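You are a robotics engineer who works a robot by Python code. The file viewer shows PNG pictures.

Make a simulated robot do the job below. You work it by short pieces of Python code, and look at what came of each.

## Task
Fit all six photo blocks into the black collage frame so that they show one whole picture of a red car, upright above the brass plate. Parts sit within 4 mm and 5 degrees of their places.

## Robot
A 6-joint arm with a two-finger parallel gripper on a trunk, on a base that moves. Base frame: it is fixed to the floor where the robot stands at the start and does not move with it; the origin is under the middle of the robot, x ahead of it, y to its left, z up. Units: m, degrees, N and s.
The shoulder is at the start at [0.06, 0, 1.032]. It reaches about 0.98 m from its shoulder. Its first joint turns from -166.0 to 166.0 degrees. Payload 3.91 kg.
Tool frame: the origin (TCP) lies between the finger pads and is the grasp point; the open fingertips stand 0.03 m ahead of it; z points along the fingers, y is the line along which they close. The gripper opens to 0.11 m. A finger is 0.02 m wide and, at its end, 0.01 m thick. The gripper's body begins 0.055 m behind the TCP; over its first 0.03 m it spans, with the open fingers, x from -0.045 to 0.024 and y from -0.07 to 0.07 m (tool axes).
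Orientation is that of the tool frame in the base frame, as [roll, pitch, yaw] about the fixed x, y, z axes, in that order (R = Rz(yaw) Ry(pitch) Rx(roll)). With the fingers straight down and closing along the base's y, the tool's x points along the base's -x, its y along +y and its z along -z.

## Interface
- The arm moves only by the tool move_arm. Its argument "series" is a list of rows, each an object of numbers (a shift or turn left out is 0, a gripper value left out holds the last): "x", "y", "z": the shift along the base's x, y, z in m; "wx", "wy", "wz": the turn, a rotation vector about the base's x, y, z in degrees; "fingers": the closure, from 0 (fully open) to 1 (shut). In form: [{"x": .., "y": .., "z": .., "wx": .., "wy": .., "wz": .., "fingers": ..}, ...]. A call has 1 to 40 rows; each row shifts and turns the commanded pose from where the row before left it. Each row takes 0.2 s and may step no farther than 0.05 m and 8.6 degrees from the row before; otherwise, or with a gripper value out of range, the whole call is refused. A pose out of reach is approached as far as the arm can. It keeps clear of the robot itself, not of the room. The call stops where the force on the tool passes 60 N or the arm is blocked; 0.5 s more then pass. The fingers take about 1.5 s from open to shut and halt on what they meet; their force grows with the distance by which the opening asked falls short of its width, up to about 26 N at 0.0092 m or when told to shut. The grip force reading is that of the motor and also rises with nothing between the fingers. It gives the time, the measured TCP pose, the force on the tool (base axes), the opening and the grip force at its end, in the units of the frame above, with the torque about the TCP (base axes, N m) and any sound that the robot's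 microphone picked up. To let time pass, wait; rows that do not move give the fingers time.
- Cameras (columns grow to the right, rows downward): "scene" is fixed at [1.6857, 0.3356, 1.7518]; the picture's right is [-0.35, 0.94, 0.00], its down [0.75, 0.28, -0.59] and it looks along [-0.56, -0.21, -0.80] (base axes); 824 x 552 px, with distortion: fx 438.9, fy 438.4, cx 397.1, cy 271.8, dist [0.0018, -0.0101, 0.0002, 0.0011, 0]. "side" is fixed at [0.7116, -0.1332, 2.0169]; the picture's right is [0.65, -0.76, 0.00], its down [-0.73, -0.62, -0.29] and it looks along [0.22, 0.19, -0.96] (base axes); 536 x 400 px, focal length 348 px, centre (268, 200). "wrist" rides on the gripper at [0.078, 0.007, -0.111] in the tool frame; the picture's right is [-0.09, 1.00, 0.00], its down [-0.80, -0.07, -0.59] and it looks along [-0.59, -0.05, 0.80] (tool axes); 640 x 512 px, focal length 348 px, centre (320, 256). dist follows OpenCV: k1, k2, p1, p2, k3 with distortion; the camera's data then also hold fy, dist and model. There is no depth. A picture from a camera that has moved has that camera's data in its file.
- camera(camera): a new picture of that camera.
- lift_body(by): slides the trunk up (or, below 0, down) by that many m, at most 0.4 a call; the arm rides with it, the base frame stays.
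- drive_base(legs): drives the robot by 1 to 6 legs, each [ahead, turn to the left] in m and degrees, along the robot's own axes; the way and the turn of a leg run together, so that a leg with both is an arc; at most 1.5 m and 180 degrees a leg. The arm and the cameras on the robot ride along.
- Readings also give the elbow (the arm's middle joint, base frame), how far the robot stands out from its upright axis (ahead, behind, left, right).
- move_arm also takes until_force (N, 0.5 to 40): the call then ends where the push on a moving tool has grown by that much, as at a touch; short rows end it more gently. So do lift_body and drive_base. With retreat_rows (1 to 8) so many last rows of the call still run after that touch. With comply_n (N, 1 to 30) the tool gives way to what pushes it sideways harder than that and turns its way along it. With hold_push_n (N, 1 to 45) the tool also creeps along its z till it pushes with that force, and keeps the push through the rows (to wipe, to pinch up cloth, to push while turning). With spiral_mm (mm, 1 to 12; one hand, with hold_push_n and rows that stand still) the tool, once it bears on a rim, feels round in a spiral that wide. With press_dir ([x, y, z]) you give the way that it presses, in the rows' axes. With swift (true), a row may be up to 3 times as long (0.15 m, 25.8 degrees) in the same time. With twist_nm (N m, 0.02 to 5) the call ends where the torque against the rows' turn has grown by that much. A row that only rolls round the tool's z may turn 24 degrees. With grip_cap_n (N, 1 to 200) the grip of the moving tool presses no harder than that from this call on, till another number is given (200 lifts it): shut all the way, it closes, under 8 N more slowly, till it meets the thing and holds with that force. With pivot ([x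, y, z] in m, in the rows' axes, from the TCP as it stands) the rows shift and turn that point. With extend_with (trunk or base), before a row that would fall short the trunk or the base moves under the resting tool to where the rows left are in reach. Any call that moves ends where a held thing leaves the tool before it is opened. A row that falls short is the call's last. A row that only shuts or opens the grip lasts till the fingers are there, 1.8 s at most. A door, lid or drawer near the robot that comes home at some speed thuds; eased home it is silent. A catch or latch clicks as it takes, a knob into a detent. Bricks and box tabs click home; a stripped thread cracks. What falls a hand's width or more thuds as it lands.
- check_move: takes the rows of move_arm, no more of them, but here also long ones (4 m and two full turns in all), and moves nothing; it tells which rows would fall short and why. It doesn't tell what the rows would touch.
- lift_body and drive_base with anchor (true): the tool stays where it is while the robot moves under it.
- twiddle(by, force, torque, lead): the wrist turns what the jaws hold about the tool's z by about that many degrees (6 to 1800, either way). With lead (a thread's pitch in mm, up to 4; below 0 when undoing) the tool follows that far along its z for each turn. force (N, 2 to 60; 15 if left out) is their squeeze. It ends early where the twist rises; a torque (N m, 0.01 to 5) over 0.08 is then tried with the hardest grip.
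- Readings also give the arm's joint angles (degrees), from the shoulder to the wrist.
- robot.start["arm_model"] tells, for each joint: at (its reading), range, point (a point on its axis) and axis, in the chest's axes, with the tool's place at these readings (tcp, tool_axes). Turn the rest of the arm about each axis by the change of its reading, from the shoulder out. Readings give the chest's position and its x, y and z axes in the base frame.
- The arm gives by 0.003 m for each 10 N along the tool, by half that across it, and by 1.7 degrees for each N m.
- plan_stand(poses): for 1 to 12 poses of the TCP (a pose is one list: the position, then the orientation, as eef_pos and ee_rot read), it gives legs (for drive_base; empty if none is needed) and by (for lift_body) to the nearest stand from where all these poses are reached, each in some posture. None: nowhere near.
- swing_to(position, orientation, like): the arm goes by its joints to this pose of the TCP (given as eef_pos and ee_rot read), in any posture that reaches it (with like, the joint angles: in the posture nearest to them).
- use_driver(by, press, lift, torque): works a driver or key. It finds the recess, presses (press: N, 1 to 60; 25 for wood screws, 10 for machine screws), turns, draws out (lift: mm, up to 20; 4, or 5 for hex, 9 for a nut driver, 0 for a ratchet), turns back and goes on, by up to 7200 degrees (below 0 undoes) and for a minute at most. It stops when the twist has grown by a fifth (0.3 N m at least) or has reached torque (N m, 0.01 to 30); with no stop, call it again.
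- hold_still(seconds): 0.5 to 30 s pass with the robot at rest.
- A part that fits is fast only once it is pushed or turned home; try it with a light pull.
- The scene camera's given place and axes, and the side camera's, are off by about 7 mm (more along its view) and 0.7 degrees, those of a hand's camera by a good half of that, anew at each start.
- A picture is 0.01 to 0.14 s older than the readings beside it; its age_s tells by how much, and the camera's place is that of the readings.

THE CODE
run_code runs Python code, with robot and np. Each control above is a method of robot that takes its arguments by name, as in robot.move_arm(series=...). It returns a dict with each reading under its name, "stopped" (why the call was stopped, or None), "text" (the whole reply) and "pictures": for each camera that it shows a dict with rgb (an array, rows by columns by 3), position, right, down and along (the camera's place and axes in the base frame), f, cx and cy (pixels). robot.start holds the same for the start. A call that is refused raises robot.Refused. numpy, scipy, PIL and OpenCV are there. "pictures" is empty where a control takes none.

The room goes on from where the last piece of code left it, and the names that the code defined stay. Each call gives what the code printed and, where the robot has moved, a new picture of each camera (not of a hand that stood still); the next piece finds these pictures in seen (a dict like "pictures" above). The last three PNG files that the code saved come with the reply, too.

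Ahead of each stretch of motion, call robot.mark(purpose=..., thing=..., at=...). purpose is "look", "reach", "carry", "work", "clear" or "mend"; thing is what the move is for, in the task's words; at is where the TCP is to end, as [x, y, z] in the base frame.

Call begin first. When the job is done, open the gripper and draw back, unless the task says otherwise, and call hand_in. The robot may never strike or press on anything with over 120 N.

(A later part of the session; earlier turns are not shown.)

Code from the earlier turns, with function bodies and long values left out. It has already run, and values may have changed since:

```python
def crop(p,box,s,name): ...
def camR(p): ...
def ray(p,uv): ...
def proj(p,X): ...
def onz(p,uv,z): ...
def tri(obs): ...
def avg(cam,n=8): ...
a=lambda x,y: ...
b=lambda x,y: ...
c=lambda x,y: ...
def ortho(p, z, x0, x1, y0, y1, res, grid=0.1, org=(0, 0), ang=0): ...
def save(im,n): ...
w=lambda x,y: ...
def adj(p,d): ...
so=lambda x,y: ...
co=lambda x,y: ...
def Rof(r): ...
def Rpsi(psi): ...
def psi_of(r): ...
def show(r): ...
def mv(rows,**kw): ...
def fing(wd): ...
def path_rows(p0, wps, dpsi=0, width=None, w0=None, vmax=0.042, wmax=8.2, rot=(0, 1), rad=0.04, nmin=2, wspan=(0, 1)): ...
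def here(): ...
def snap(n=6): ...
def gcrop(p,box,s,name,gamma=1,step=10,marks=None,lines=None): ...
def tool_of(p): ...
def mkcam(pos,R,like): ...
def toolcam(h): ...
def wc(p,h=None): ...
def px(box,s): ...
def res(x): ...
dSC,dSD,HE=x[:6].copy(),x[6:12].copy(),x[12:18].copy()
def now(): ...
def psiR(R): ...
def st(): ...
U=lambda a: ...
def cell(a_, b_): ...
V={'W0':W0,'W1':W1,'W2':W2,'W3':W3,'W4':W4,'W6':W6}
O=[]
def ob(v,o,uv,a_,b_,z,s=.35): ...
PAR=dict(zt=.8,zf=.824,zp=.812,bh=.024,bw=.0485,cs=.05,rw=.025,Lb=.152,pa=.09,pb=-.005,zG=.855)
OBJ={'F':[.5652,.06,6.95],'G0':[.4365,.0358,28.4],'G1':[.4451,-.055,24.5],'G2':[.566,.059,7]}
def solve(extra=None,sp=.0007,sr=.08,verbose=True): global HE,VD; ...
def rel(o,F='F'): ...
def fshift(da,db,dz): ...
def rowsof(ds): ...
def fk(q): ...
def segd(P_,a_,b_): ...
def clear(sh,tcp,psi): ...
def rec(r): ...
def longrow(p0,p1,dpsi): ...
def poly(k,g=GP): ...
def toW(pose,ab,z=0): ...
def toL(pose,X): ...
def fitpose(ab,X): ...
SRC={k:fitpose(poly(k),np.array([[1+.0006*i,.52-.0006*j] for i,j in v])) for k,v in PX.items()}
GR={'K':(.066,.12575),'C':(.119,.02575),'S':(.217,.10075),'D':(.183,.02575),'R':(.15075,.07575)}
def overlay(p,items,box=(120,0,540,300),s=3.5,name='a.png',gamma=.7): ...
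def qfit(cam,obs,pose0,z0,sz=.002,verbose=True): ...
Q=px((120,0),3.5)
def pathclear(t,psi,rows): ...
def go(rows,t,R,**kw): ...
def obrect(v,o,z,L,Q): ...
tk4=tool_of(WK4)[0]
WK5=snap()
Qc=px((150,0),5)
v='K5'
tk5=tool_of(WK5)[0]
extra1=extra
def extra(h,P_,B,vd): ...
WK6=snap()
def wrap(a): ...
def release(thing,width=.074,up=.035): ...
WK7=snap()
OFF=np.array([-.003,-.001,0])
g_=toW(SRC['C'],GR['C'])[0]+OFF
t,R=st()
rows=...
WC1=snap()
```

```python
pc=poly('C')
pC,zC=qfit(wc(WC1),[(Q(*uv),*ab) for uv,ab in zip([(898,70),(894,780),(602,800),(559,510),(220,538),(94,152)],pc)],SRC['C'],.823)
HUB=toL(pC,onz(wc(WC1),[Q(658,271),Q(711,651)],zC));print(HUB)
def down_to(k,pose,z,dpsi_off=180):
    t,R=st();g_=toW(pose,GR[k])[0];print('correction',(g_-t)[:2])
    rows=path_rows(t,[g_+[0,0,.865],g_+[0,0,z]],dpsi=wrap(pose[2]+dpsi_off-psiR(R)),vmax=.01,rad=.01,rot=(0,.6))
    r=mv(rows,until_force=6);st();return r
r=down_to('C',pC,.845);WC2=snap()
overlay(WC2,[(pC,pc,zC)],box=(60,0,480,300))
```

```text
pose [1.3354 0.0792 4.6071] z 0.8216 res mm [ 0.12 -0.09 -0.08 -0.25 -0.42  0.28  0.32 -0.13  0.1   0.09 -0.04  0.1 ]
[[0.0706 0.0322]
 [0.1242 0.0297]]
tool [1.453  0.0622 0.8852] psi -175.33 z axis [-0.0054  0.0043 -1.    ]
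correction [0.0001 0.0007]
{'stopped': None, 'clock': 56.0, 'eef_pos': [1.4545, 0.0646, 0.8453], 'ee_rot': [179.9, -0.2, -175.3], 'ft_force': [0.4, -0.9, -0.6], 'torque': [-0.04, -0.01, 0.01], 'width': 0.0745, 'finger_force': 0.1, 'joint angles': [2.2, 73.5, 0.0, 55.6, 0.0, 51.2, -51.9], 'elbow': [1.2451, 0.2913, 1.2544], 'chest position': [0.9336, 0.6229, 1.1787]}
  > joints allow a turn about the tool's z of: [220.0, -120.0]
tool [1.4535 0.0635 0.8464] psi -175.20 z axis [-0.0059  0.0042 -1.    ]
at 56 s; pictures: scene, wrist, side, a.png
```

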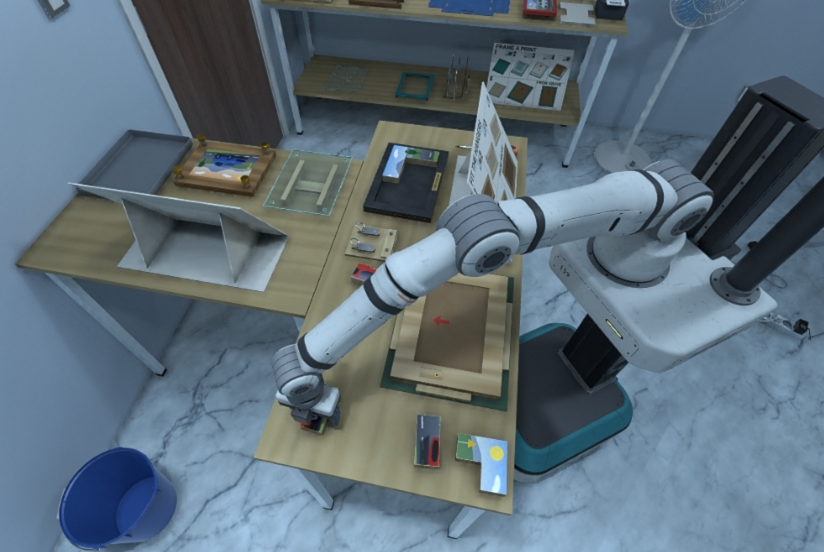

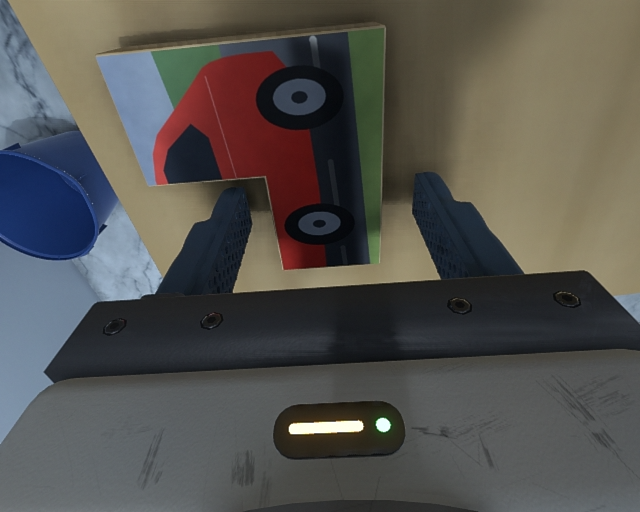

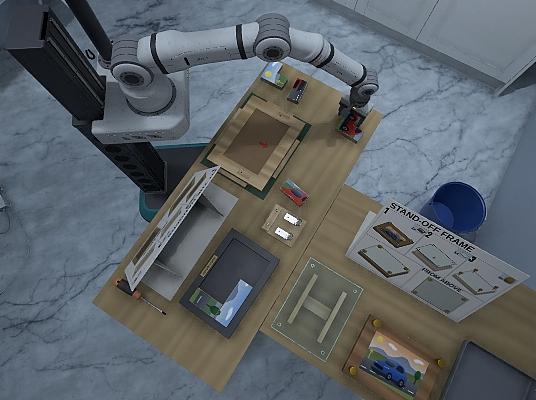

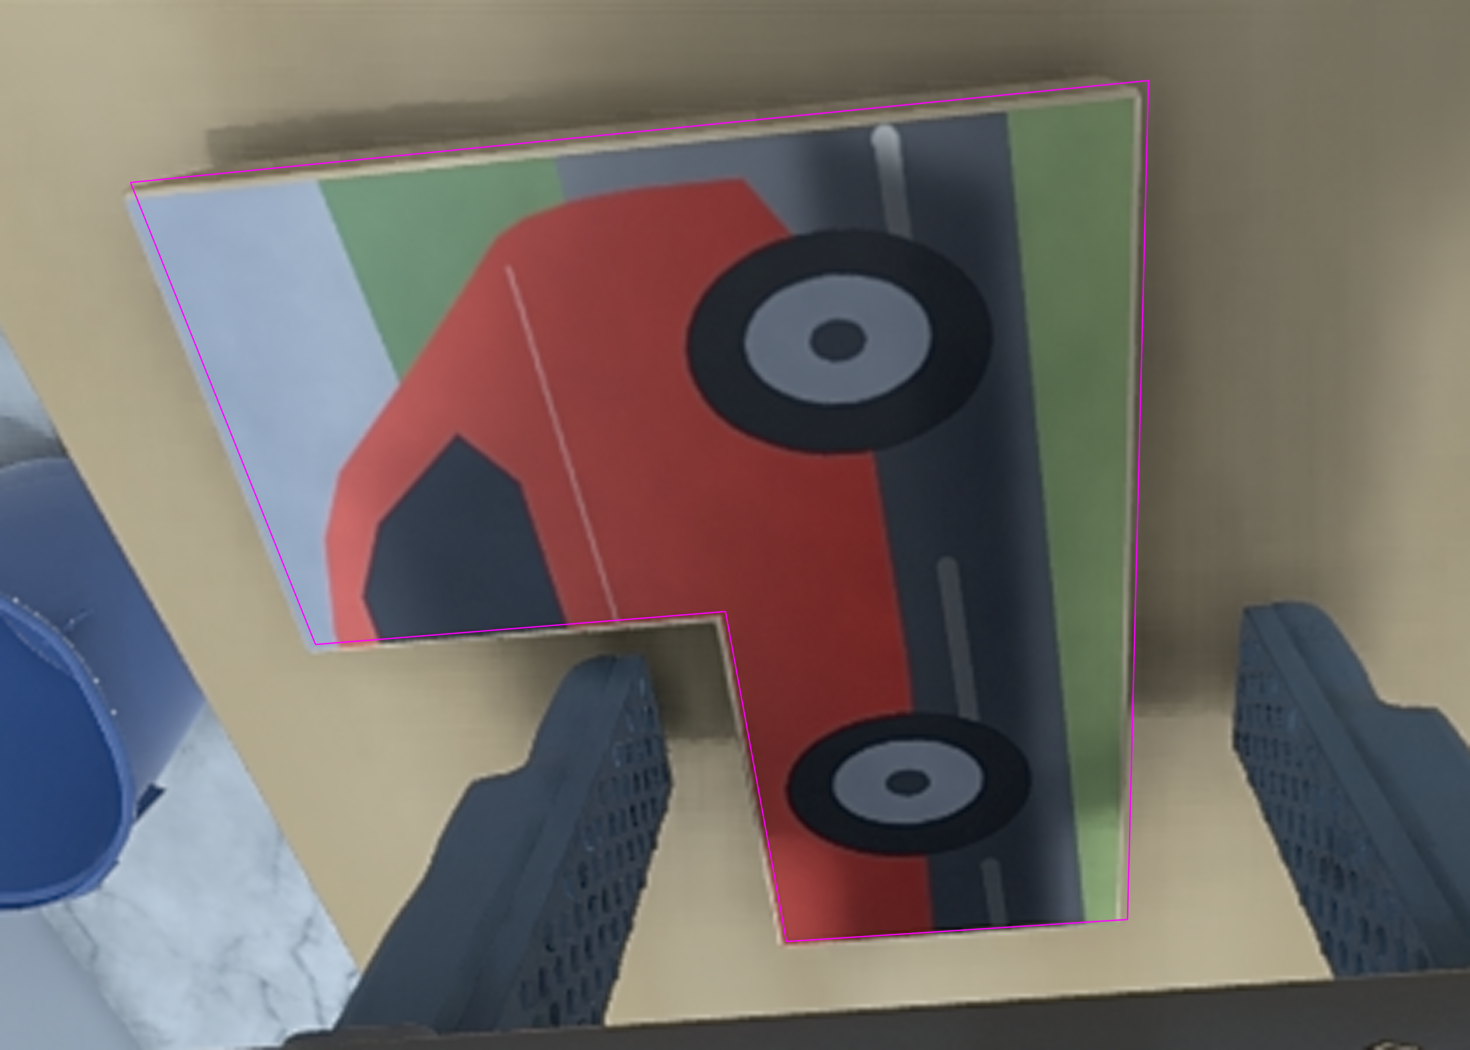

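```python
r=mv([{'z':-.003,'fingers':fing(.06)},{'fingers':.68}]);t,R=st();WC3=snap(3)
assert .045<r['width']<.051
FP=np.array(OBJ['F2']);FA=FP[2]
c_=toW(FP,np.array(GR['C'])+[.001,0])[0]
robot.mark(purpose='carry',thing='L-shaped photo block with the wheels',at=[float(c_[0]),float(c_[1]),.857])
rows=path_rows(t,[[t[0],t[1],.91],c_+[0,0,.91],c_+[0,0,.887]],dpsi=wrap(FA+179.7-psiR(R)),vmax=.04,rad=.03,rot=(.2,.85))
r=go(rows,t,R);st();WC4=snap()
gcrop(WC4,(0,0,300,300),5,'a.png',.6);gcrop(WC4,(240,0,540,300),5,'b.png',.6)
save(np.clip(np.abs(WC4['rgbf']-WC3['rgbf'])*3,0,255).astype(np.uint8),'c.png')
```

```text
{'stopped': None, 'clock': 56.8, 'eef_pos': [1.4522, 0.0639, 0.8409], 'ee_rot': [179.9, -0.2, -175.3], 'ft_force': [0.5, -0.3, -0.8], 'torque': [0.04, 0.01, -0.02], 'width': 0.0484, 'finger_force': 26.1, 'joint angles': [2.2, 73.9, 0.0, 55.5, -0.1, 50.9, -51.9], 'elbow': [1.2405, 0.2889, 1.2543], 'chest position': [0.9336, 0.623, 1.1787]}
  > joints allow a turn about the tool's z of: [220.0, -120.0]
tool [1.4532 0.0634 0.8436] psi -175.31 z axis [-0.0047  0.0031 -1.    ]
rows 27 max reach 0.716 min clearances [0.0675 0.0705 0.0587 0.1031]
every row is in reach
{'stopped': None, 'clock': 62.6, 'eef_pos': [0.6862, 0.0459, 0.8845], 'ee_rot': [179.9, 0.1, -173.8], 'ft_force': [0.3, 1.1, -0.5], 'torque': [-0.01, -0.01, 0.02], 'width': 0.0485, 'finger_force': 26.4, 'joint angles': [73.3, 57.0, 0.0, 86.4, 0.1, 36.7, -124.7], 'elbow': [0.8047, 0.2663, 1.362], 'chest position': [0.9332, 0.6231, 1.1787]}
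  > joints allow a turn about the tool's z of: [290.0, -40.0]
tool [0.6874 0.0468 0.8858] psi -173.60 z axis [ 0.0012  0.0009 -1.    ]
at 63 s; pictures: scene, wrist, side, a.png, b.png, c.png
```

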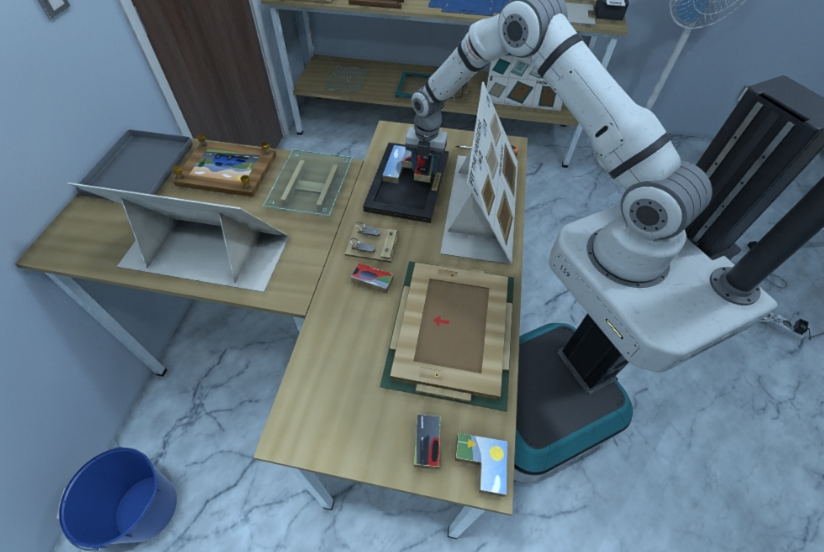

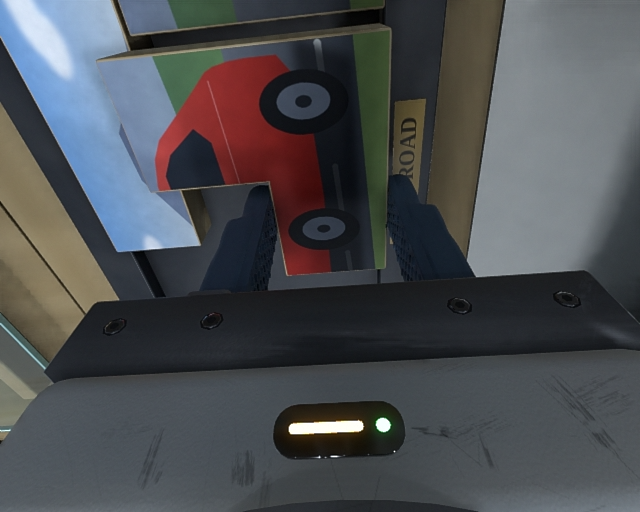

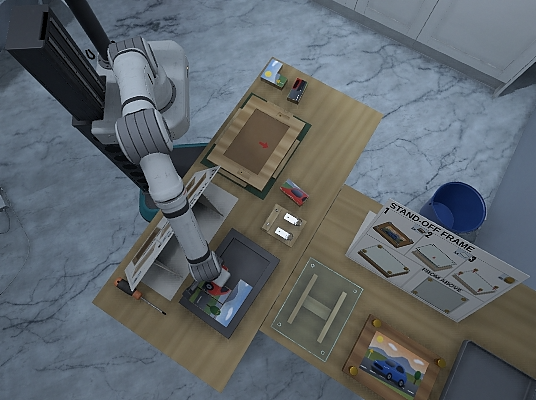

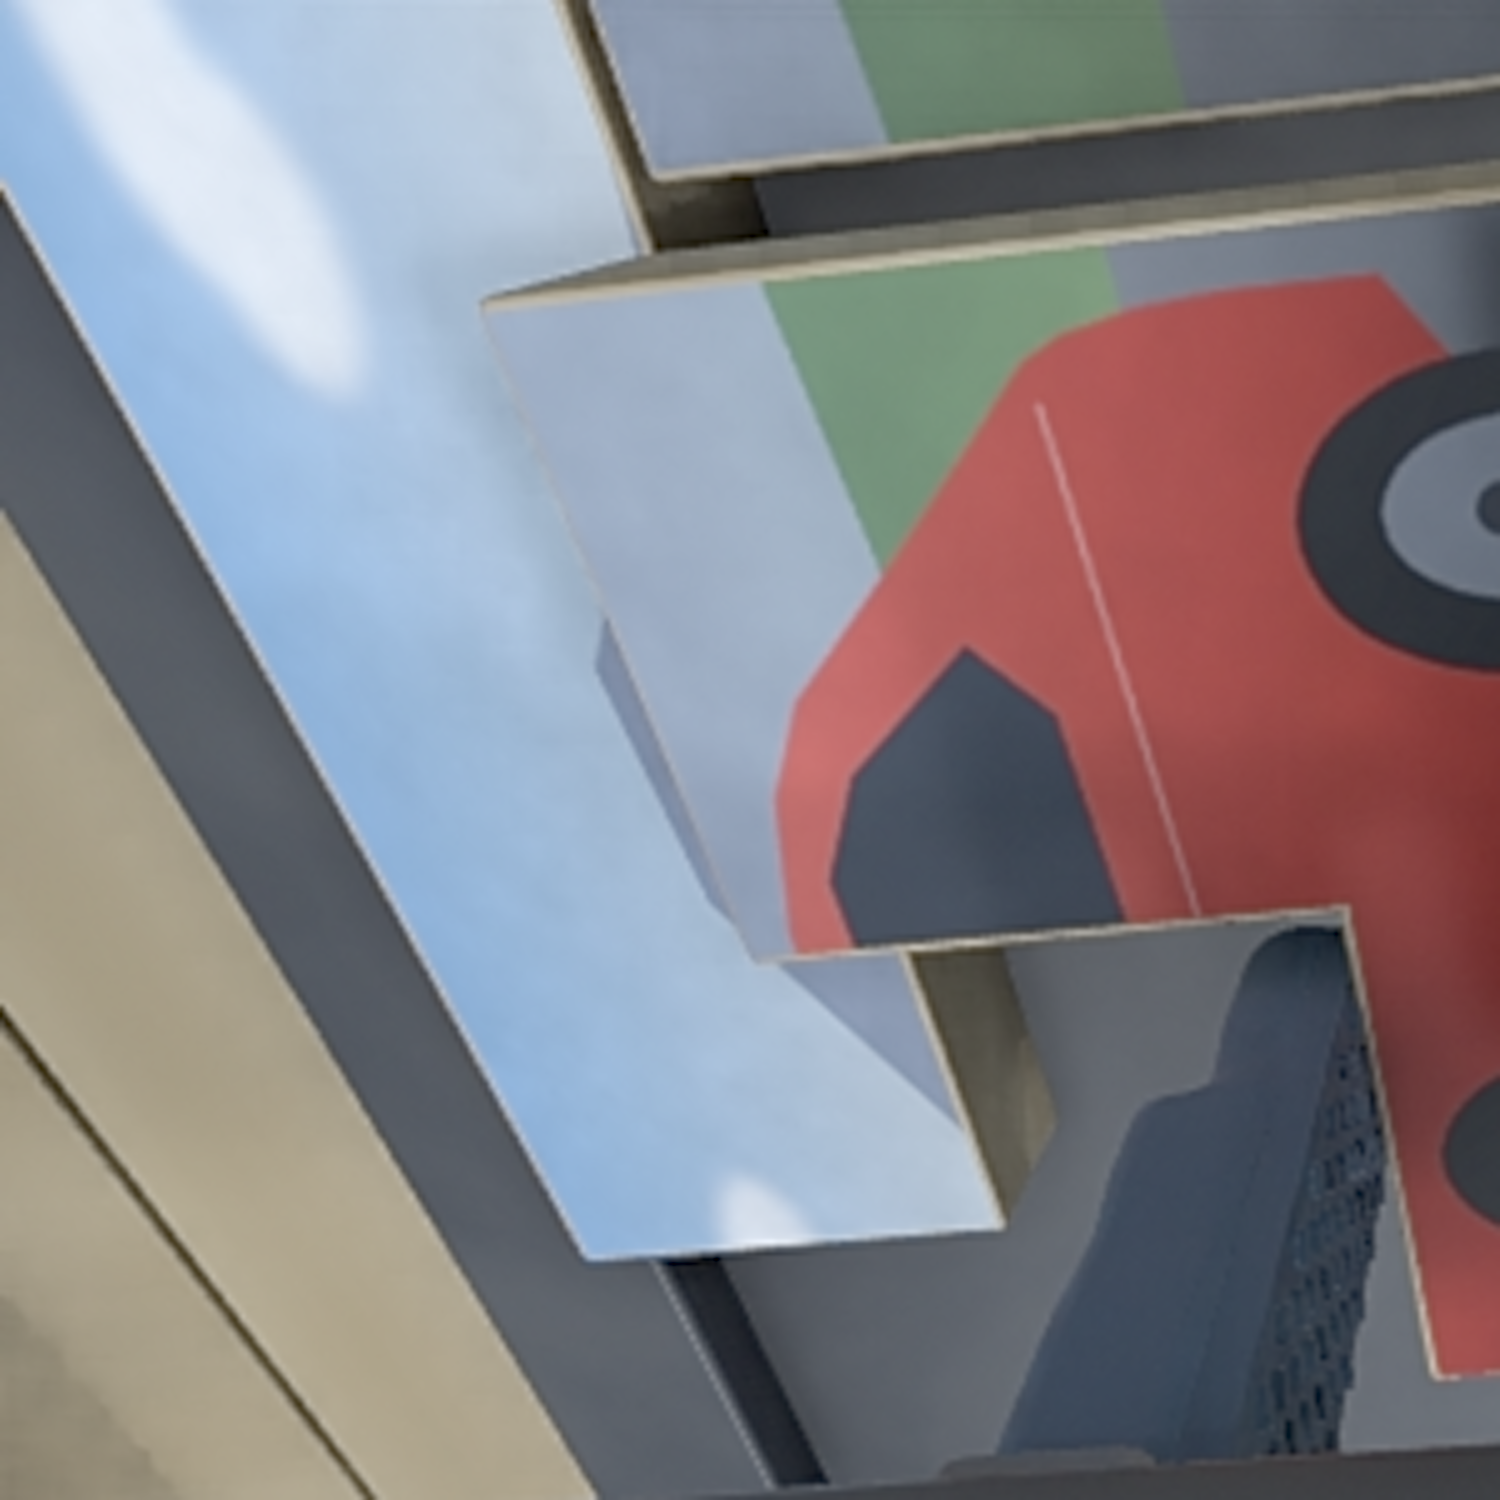

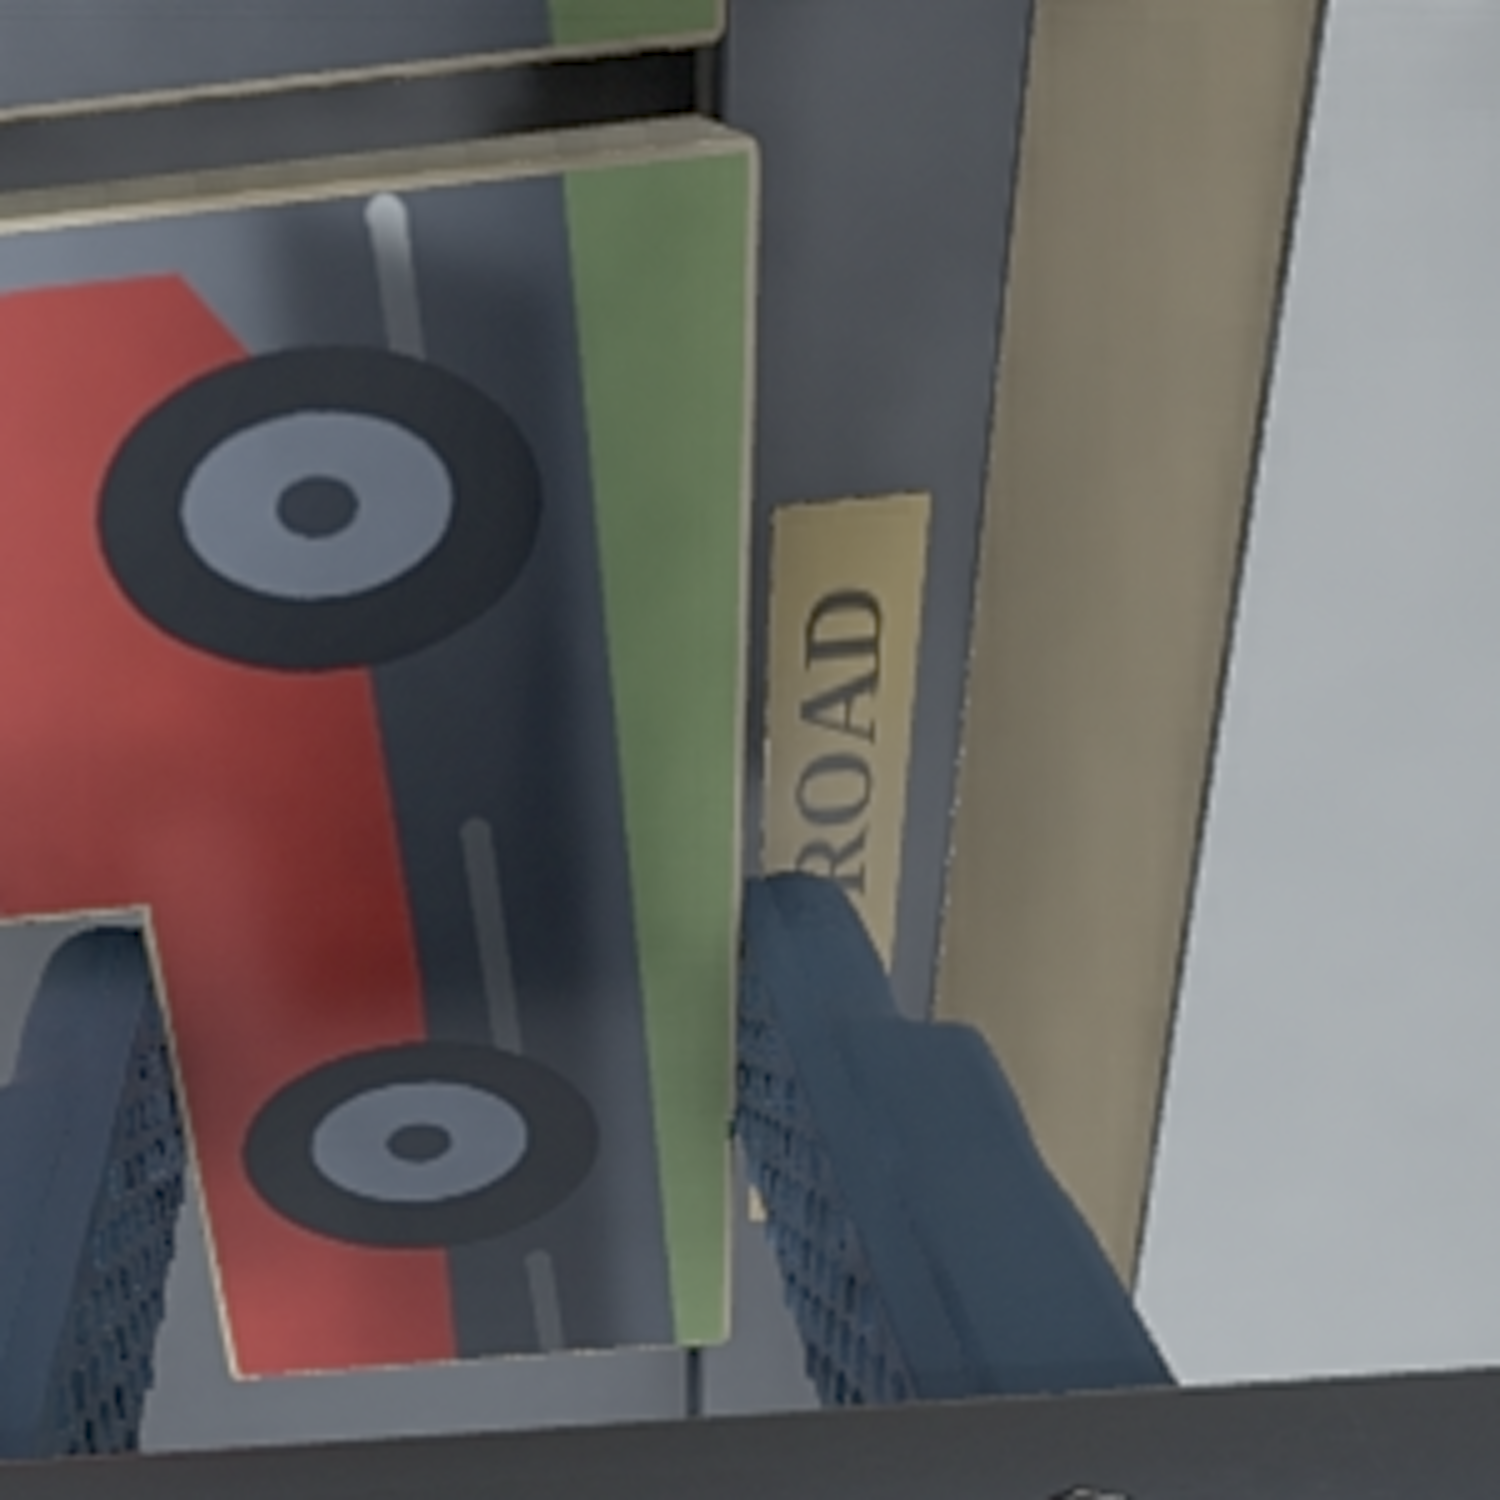

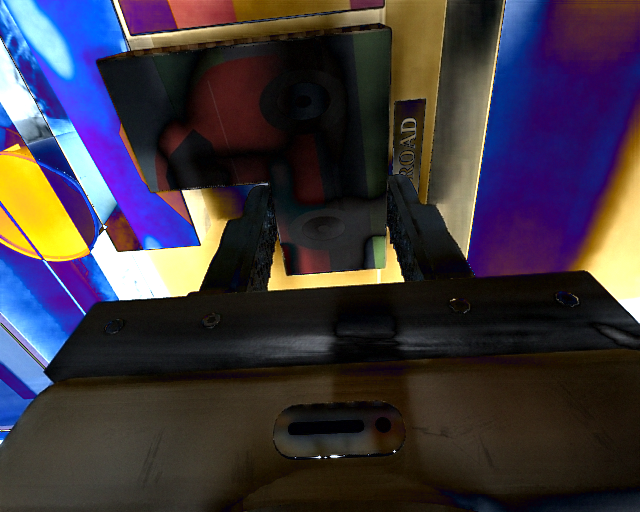

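```python
Qa=px((0,0),5);Qb=px((240,0),5);Q7=px((150,0),3)
v='K7';V[v]=WK7;OBJ['KP']=list(OBJ['K5'])
ob(v,'F2',Q7(140,6),None,'Lb+rw','zf',.5);ob(v,'F2',Q7(352,866),None,'Lb+rw','zf',.5);ob(v,'F2',Q7(1240,540),'pa','pb','zf+.001',.5);ob(v,'F2',Q7(1320,534),'pa','pb2','zf+.001',.5)
ob(v,'GP',Q7(689,67),'0','bw+cs','zp+bh',.5);ob(v,'GP',Q7(686,421),'bw','bw+cs','zp+bh',.5);ob(v,'GP',Q7(1309,364),'bw','0','zp+bh',.5)
obrect(v,'KP','zp+bh',[(326,107),(678,68),(677,848),(451,861)],Q7)
v='C4';V[v]=WC4;PAR['zC']=.864;PAR['La']=.251;OBJ['C4']=list(toW(FP,[.052,.001])[0][:2])+[FA]
ob(v,'F2',Qb(773,506),'pa','pb','zf+.001');ob(v,'F2',Qb(931,491),'pa','pb2','zf+.001');ob(v,'F2',Qb(750,1221),'La-pa','pb','zf+.001');ob(v,'F2',Qb(1034,10),None,'-rw','zf');ob(v,'F2',Qb(935,1010),None,'-rw','zf');ob(v,'F2',Qb(698,1400),None,'0','zf',.6)
ob(v,'F2',Qa(5,515),None,'Lb+rw','zf-.0003');ob(v,'F2',Qa(594,1490),None,'Lb+rw','zf-.0003');ob(v,'F2',Qa(720,1262),None,'Lb','zp');ob(v,'F2',Qa(826,1478),None,'Lb','zp')
ob(v,'GP',Qa(653,184),'bw','bw+cs','zp+bh');ob(v,'GP',Qb(723,42),'bw','0','zp+bh');ob(v,'GP',Qa(1400,95),'bw',None,'zp+bh')
ob(v,'KP',Qa(563,10),None,'0','zp+bh');ob(v,'KP',Qa(1006,1228),'bw+2*cs','0','zp+bh');ob(v,'KP',Qa(586,1262),'bw+2*cs','bw','zp+bh');ob(v,'KP',Qa(4,199),None,'bw','zp+bh');ob(v,'KP',Qa(1057,1123),'bw+2*cs','0','zp',.7);ob(v,'KP',Qa(1004,955),None,'0','zp',.6)
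CPX=[Qb(760,138),Qb(730,1343),Qb(234,1381),Qb(143,912),Qa(756,964),Qa(479,300)]
CAB=[('0','0'),('bw+cs','0'),('bw+cs','bw'),('bw','bw'),('bw','bw+cs'),('0','bw+cs')]
for uv,ab in zip(CPX,CAB): ob(v,'C4',uv,*ab,'zC',.6)
solve(extra,verbose=False);print(HE,{k:round(float(v),4) for k,v in PAR.items()})
for k in('GP','KP','C4'): print(k,rel(k,'F2')*[1000,1000,1])
def held(k,pix,Wg,Wh,vd=np.zeros(6),src=None):
    # block fitted flat on the table at the grasp, carried along with the camera to the hover
    pose,z=qfit(wc(Wg),pix,src,.823);cg,ch=wc(Wg),adj(wc(Wh),vd);out=[]
    for dz in(0,-PAR['bh']):
        X=toW(pose,poly(k),z+dz);out.append((X-cg['position'])@camR(cg)@camR(ch).T+ch['position'])
    return out
FP=np.array(OBJ['F2']);FA=FP[2]
top,bot=held('C',[(uv,*ab) for uv,ab in zip(CPX,pc)],WC3,WC4,VD['C4'],pC)
print(np.c_[toL(FP,bot)*1000,bot[:,2],top[:,2]])
bw,cs=PAR['bw'],PAR['cs']
print('G',toL(FP,toW(OBJ['GP'],[[bw,0],[bw,bw+cs]]))*1000,'K',toL(FP,toW(OBJ['KP'],[[.05,0],[.1,0],[bw+2*cs,0],[bw+2*cs,bw]]))*1000)
```

```text
[-0.0052 -0.0045 -0.0004  0.0023  0.0004 -0.0013] {'zt': 0.7999, 'zf': 0.8232, 'zp': 0.8132, 'bh': 0.0227, 'bw': 0.0487, 'cs': 0.0497, 'rw': 0.0256, 'Lb': 0.1507, 'pa': 0.0852, 'pb': -0.0056, 'zG': 0.8532, 'zG3': 0.8379, 'zK': 0.8652, 'pb2': -0.0203, 'zK5': 0.8384, 'zC': 0.8633, 'La': 0.2507}
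GP [0.5107 1.237  0.0235]
KP [  0.4956 101.4919  -0.0005]
C4 [53.8022  2.666  -0.0444]
pose [1.3364 0.0794 4.9945] z 0.8225 res mm [-0.1  -0.12 -0.2  -0.03  0.06  0.2   0.14  0.2   0.21 -0.15 -0.12 -0.09]
[[ 54.0089   2.8002   0.84     0.8627]
 [152.5071   2.8342   0.8406   0.8633]
 [152.4899  51.3341   0.8407   0.8634]
 [102.4908  51.3169   0.8404   0.8631]
 [102.4732 101.3168   0.8404   0.8632]
 [ 53.974  101.3001   0.8401   0.8629]]
G [[49.2183  1.2171]
 [49.2587 99.6199]] K [[ 50.4956 101.4923]
 [100.4956 101.4928]
 [148.5936 101.4932]
 [148.5932 150.2008]]
at 63 s; pictures: none, as the robot has not moved
```

```python
def insert(da,db,dth,dz):
    t,R=st()
    rows=path_rows(t,[t+fshift(da,db,-.002),t+fshift(da,db,-dz)],dpsi=dth,vmax=.0045,rad=.002,rot=(0,.3))
    r=mv(rows,until_force=4);st();return r
r=insert(-.0029,-.0012,0,.0245);WC5=snap()
gcrop(WC5,(0,0,300,300),5,'a.png',.6);gcrop(WC5,(240,0,540,300),5,'b.png',.6)
```

```text
tool [0.6874 0.0468 0.8858] psi -173.60 z axis [ 0.0012  0.0009 -1.    ]
{'stopped': None, 'clock': 64.6, 'eef_pos': [0.6851, 0.0467, 0.8604], 'ee_rot': [-180.0, 0.1, -173.8], 'ft_force': [0.5, 0.0, -0.8], 'torque': [0.0, -0.03, -0.04], 'width': 0.0485, 'finger_force': 26.5, 'joint angles': [73.5, 59.7, 0.0, 85.2, 0.1, 35.1, -124.9], 'elbow': [0.8022, 0.2596, 1.3463], 'chest position': [0.9333, 0.623, 1.1787]}
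  > joints allow a turn about the tool's z of: [290.0, -40.0]
tool [0.6854 0.047  0.8605] psi -173.71 z axis [ 0.0014  0.0006 -1.    ]
at 65 s; pictures: scene, wrist, side, a.png, b.png
```

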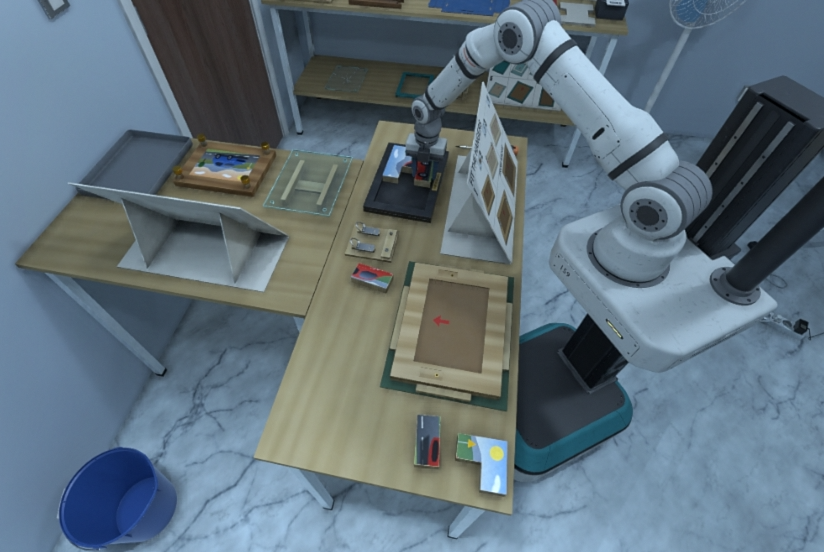

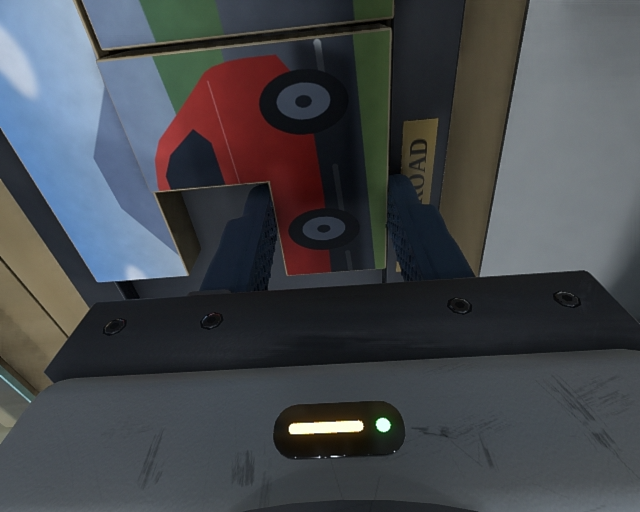

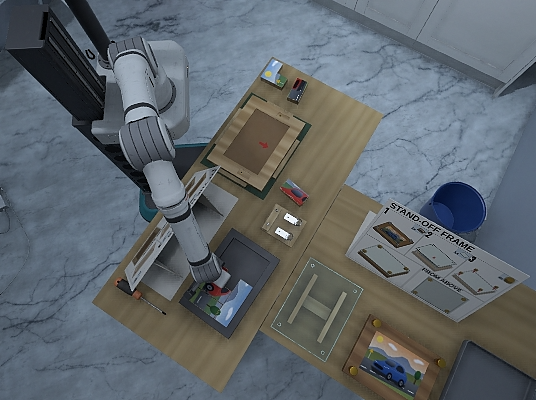

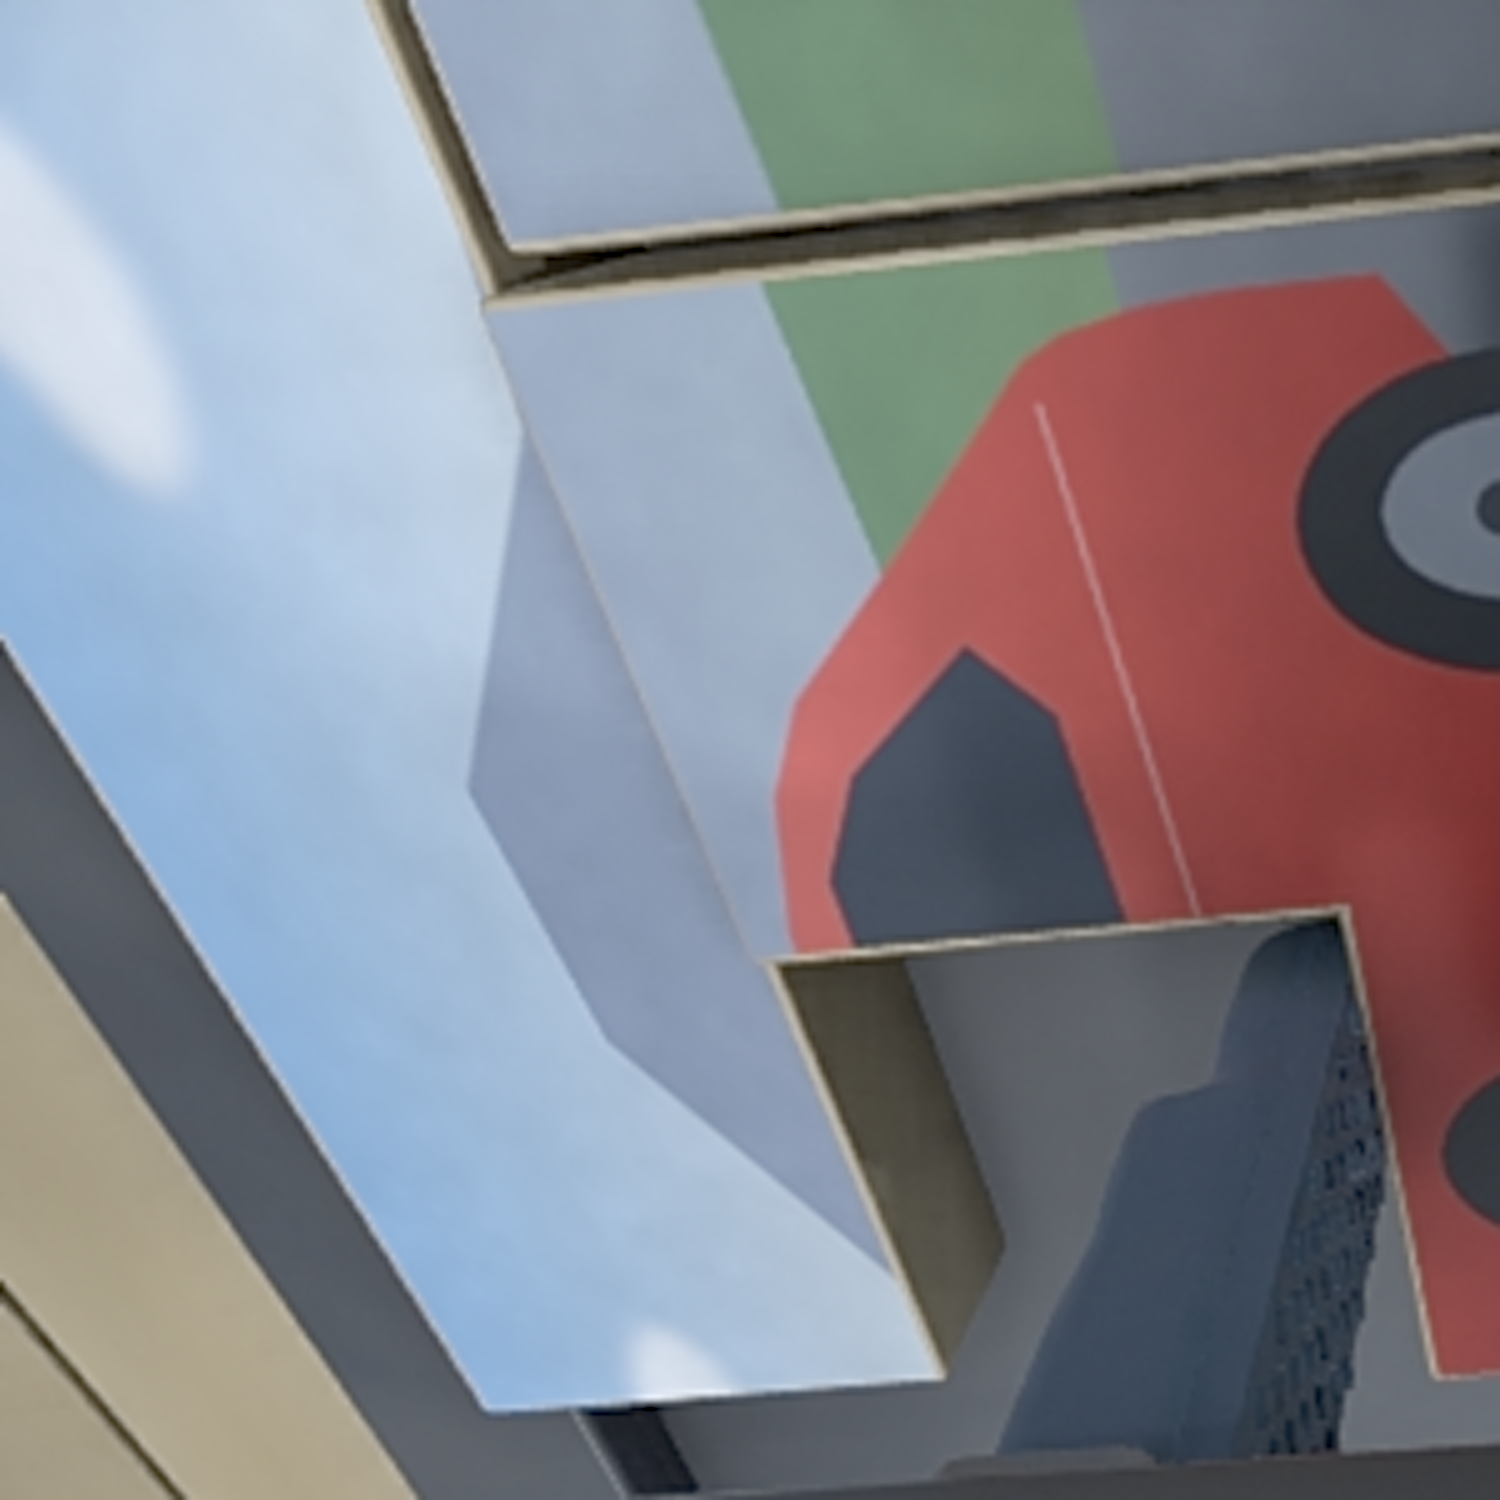

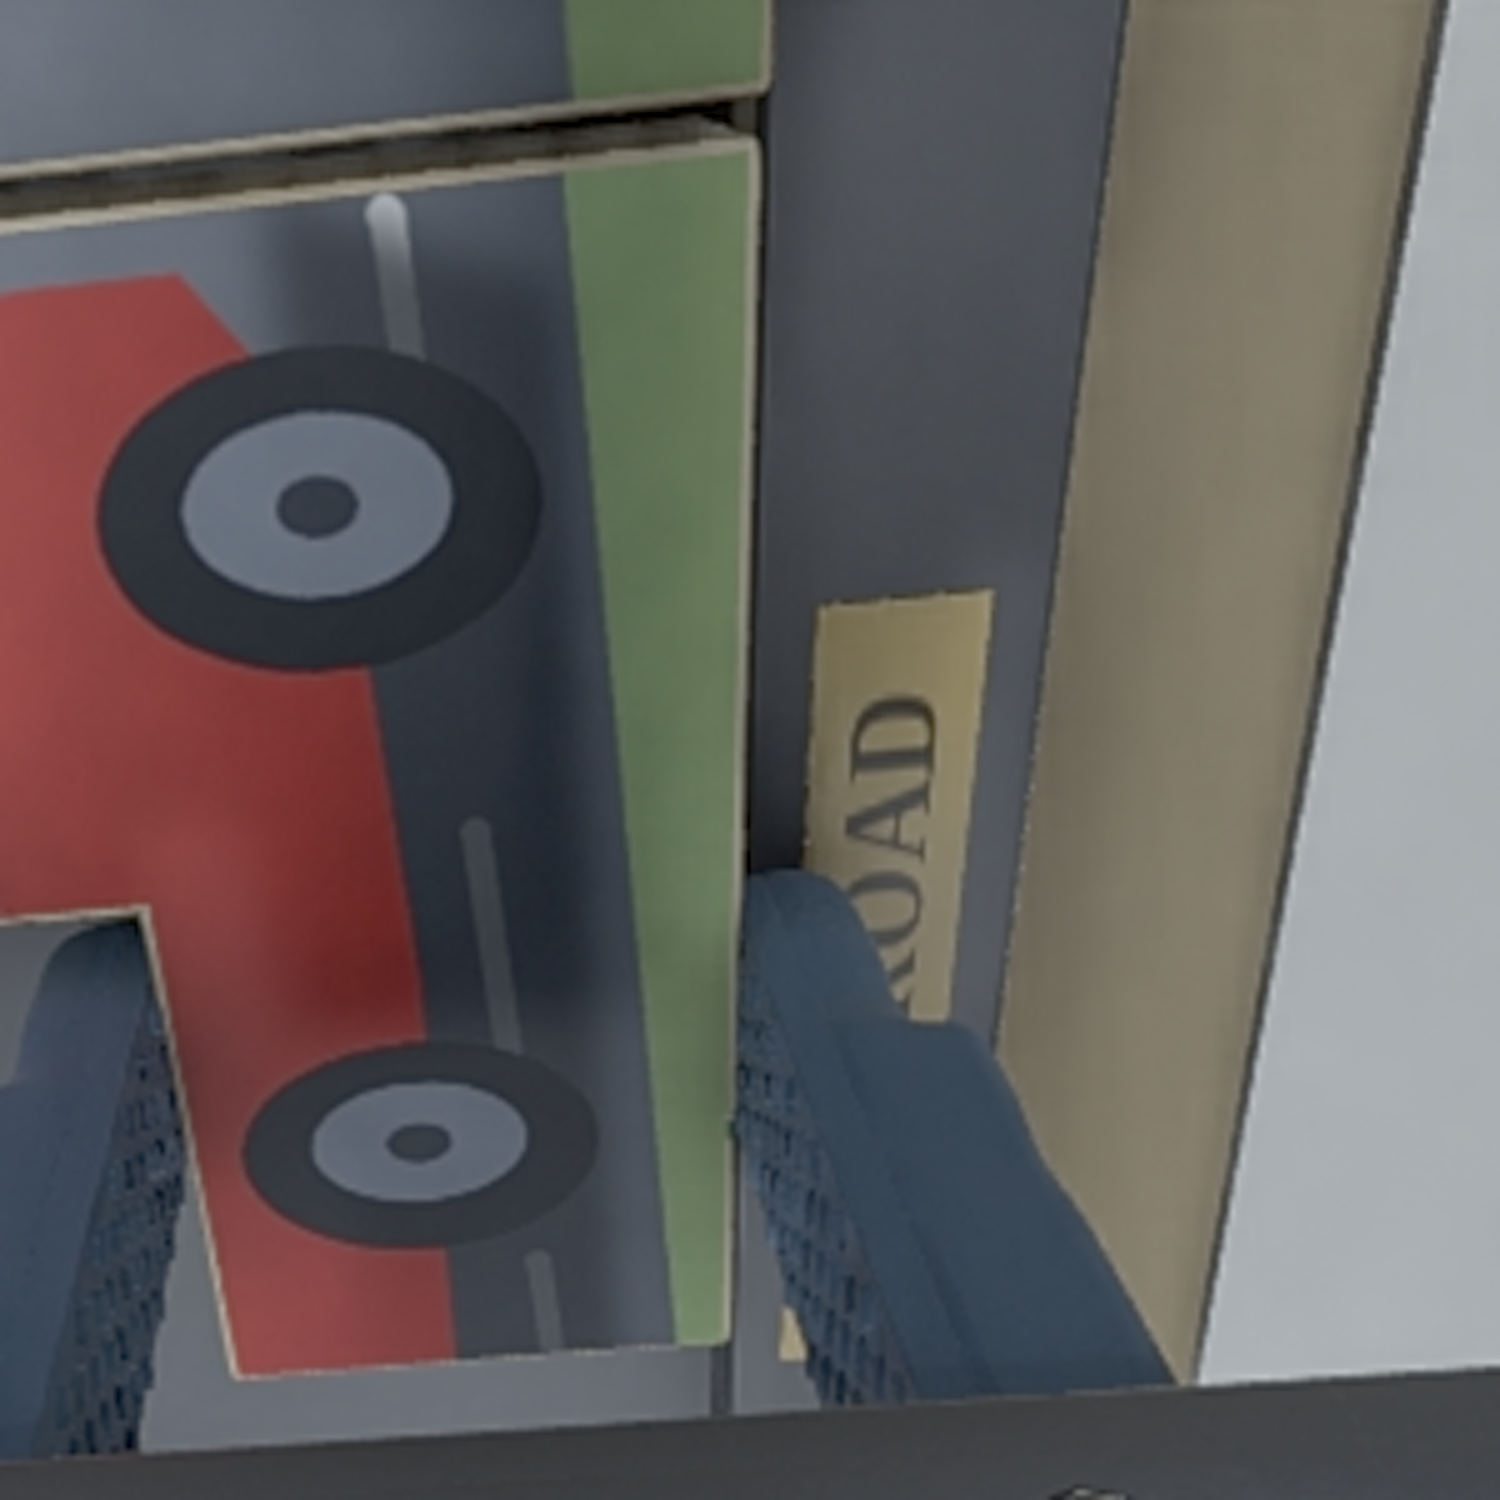

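```python
v='C5';V[v]=WC5;PAR['zC5']=.838;OBJ['C5']=list(OBJ['C4'])
ob(v,'F2',Qb(816,603),'pa','pb','zf+.001');ob(v,'F2',Qb(995,588),'pa','pb2','zf+.001');ob(v,'F2',Qb(779,1362),'La-pa','pb','zf+.001');ob(v,'F2',Qb(1129,10),None,'-rw','zf');ob(v,'F2',Qb(999,1050),None,'-rw','zf')
ob(v,'F2',Qa(5,895),None,'Lb+rw','zf-.0003');ob(v,'F2',Qa(413,1490),None,'Lb+rw','zf-.0003');ob(v,'F2',Qa(680,1452),None,'Lb','zp')
ob(v,'GP',Qa(509,256),'bw','bw+cs','zp+bh');ob(v,'GP',Qb(771,91),'bw','0','zp+bh');ob(v,'GP',Qa(1400,155),'bw',None,'zp+bh')
ob(v,'KP',Qa(377,10),None,'0','zp+bh');ob(v,'KP',Qa(947,1380),'bw+2*cs','0','zp+bh');ob(v,'KP',Qa(485,1415),'bw+2*cs','bw','zp+bh');ob(v,'KP',Qa(4,652),None,'bw','zp+bh');ob(v,'KP',Qa(1007,1243),'bw+2*cs','0','zp',.7)
for uv,ab in zip(CPX,CAB): ob(v,'C5',uv,*ab,'zC5',.6)
solve(extra,verbose=False);print(HE,{k:round(float(v),4) for k,v in PAR.items()})
for k in('GP','KP','C4','C5'): print(k,rel(k,'F2')*[1000,1000,1])
q=rel('C5','F2');da,db=.0502-q[0],.0007-q[1];print(da,db)
assert abs(da)<.003 and abs(db)<.002
r=mv(rowsof([fshift(da*.6,db*.6,-.0003),fshift(da*.4,db*.4,-.0005),[0,0,-.001],[0,0,-.001],[0,0,-.001],[0,0,-.001],[0,0,-.001]]),until_force=3.5);st();WC6=snap()
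gcrop(WC6,(0,0,480,300),3,'a.png',.6)
```

```text
[-0.0052 -0.0046 -0.0004  0.0016  0.0007 -0.0015] {'zt': 0.7997, 'zf': 0.8232, 'zp': 0.813, 'bh': 0.0229, 'bw': 0.0488, 'cs': 0.0497, 'rw': 0.0256, 'Lb': 0.1508, 'pa': 0.0853, 'pb': -0.0056, 'zG': 0.853, 'zG3': 0.8377, 'zK': 0.865, 'pb2': -0.0202, 'zK5': 0.8383, 'zC': 0.8632, 'La': 0.251, 'zC5': 0.8396}
GP [0.4927 1.2113 0.0337]
KP [  0.4776 101.5842   0.0255]
C4 [53.8372  2.6893 -0.0449]
C5 [51.5466  2.3089 -0.0864]
-0.0013465631257247382 -0.0016088777358179494
{'stopped': "stopped in row 7: the force on the tool changed by as much as was asked; the commanded pose now lies on the row's line, as far along as the tool got", 'clock': 66.6, 'eef_pos': [0.6823, 0.0491, 0.8559], 'ee_rot': [179.9, 0.0, -173.8], 'ft_force': [1.6, 0.3, -0.4], 'torque': [0.01, 0.03, 0.0], 'width': 0.0485, 'finger_force': 25.7, 'joint angles': [73.7, 60.1, 0.0, 85.3, -0.1, 34.7, -125.0], 'elbow': [0.7996, 0.2612, 1.3452], 'chest position': [0.9334, 0.6231, 1.1787]}
  > joints allow a turn about the tool's z of: [290.0, -40.0]
  > stopped in row 7: the force on the tool changed by as much as was asked; the commanded pose now lies on the row's line, as far along as the tool got
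tool [0.6815 0.0481 0.8567] psi -173.69 z axis [-0.0008  0.0028 -1.    ]
at 67 s; pictures: scene, wrist, side, a.png
```

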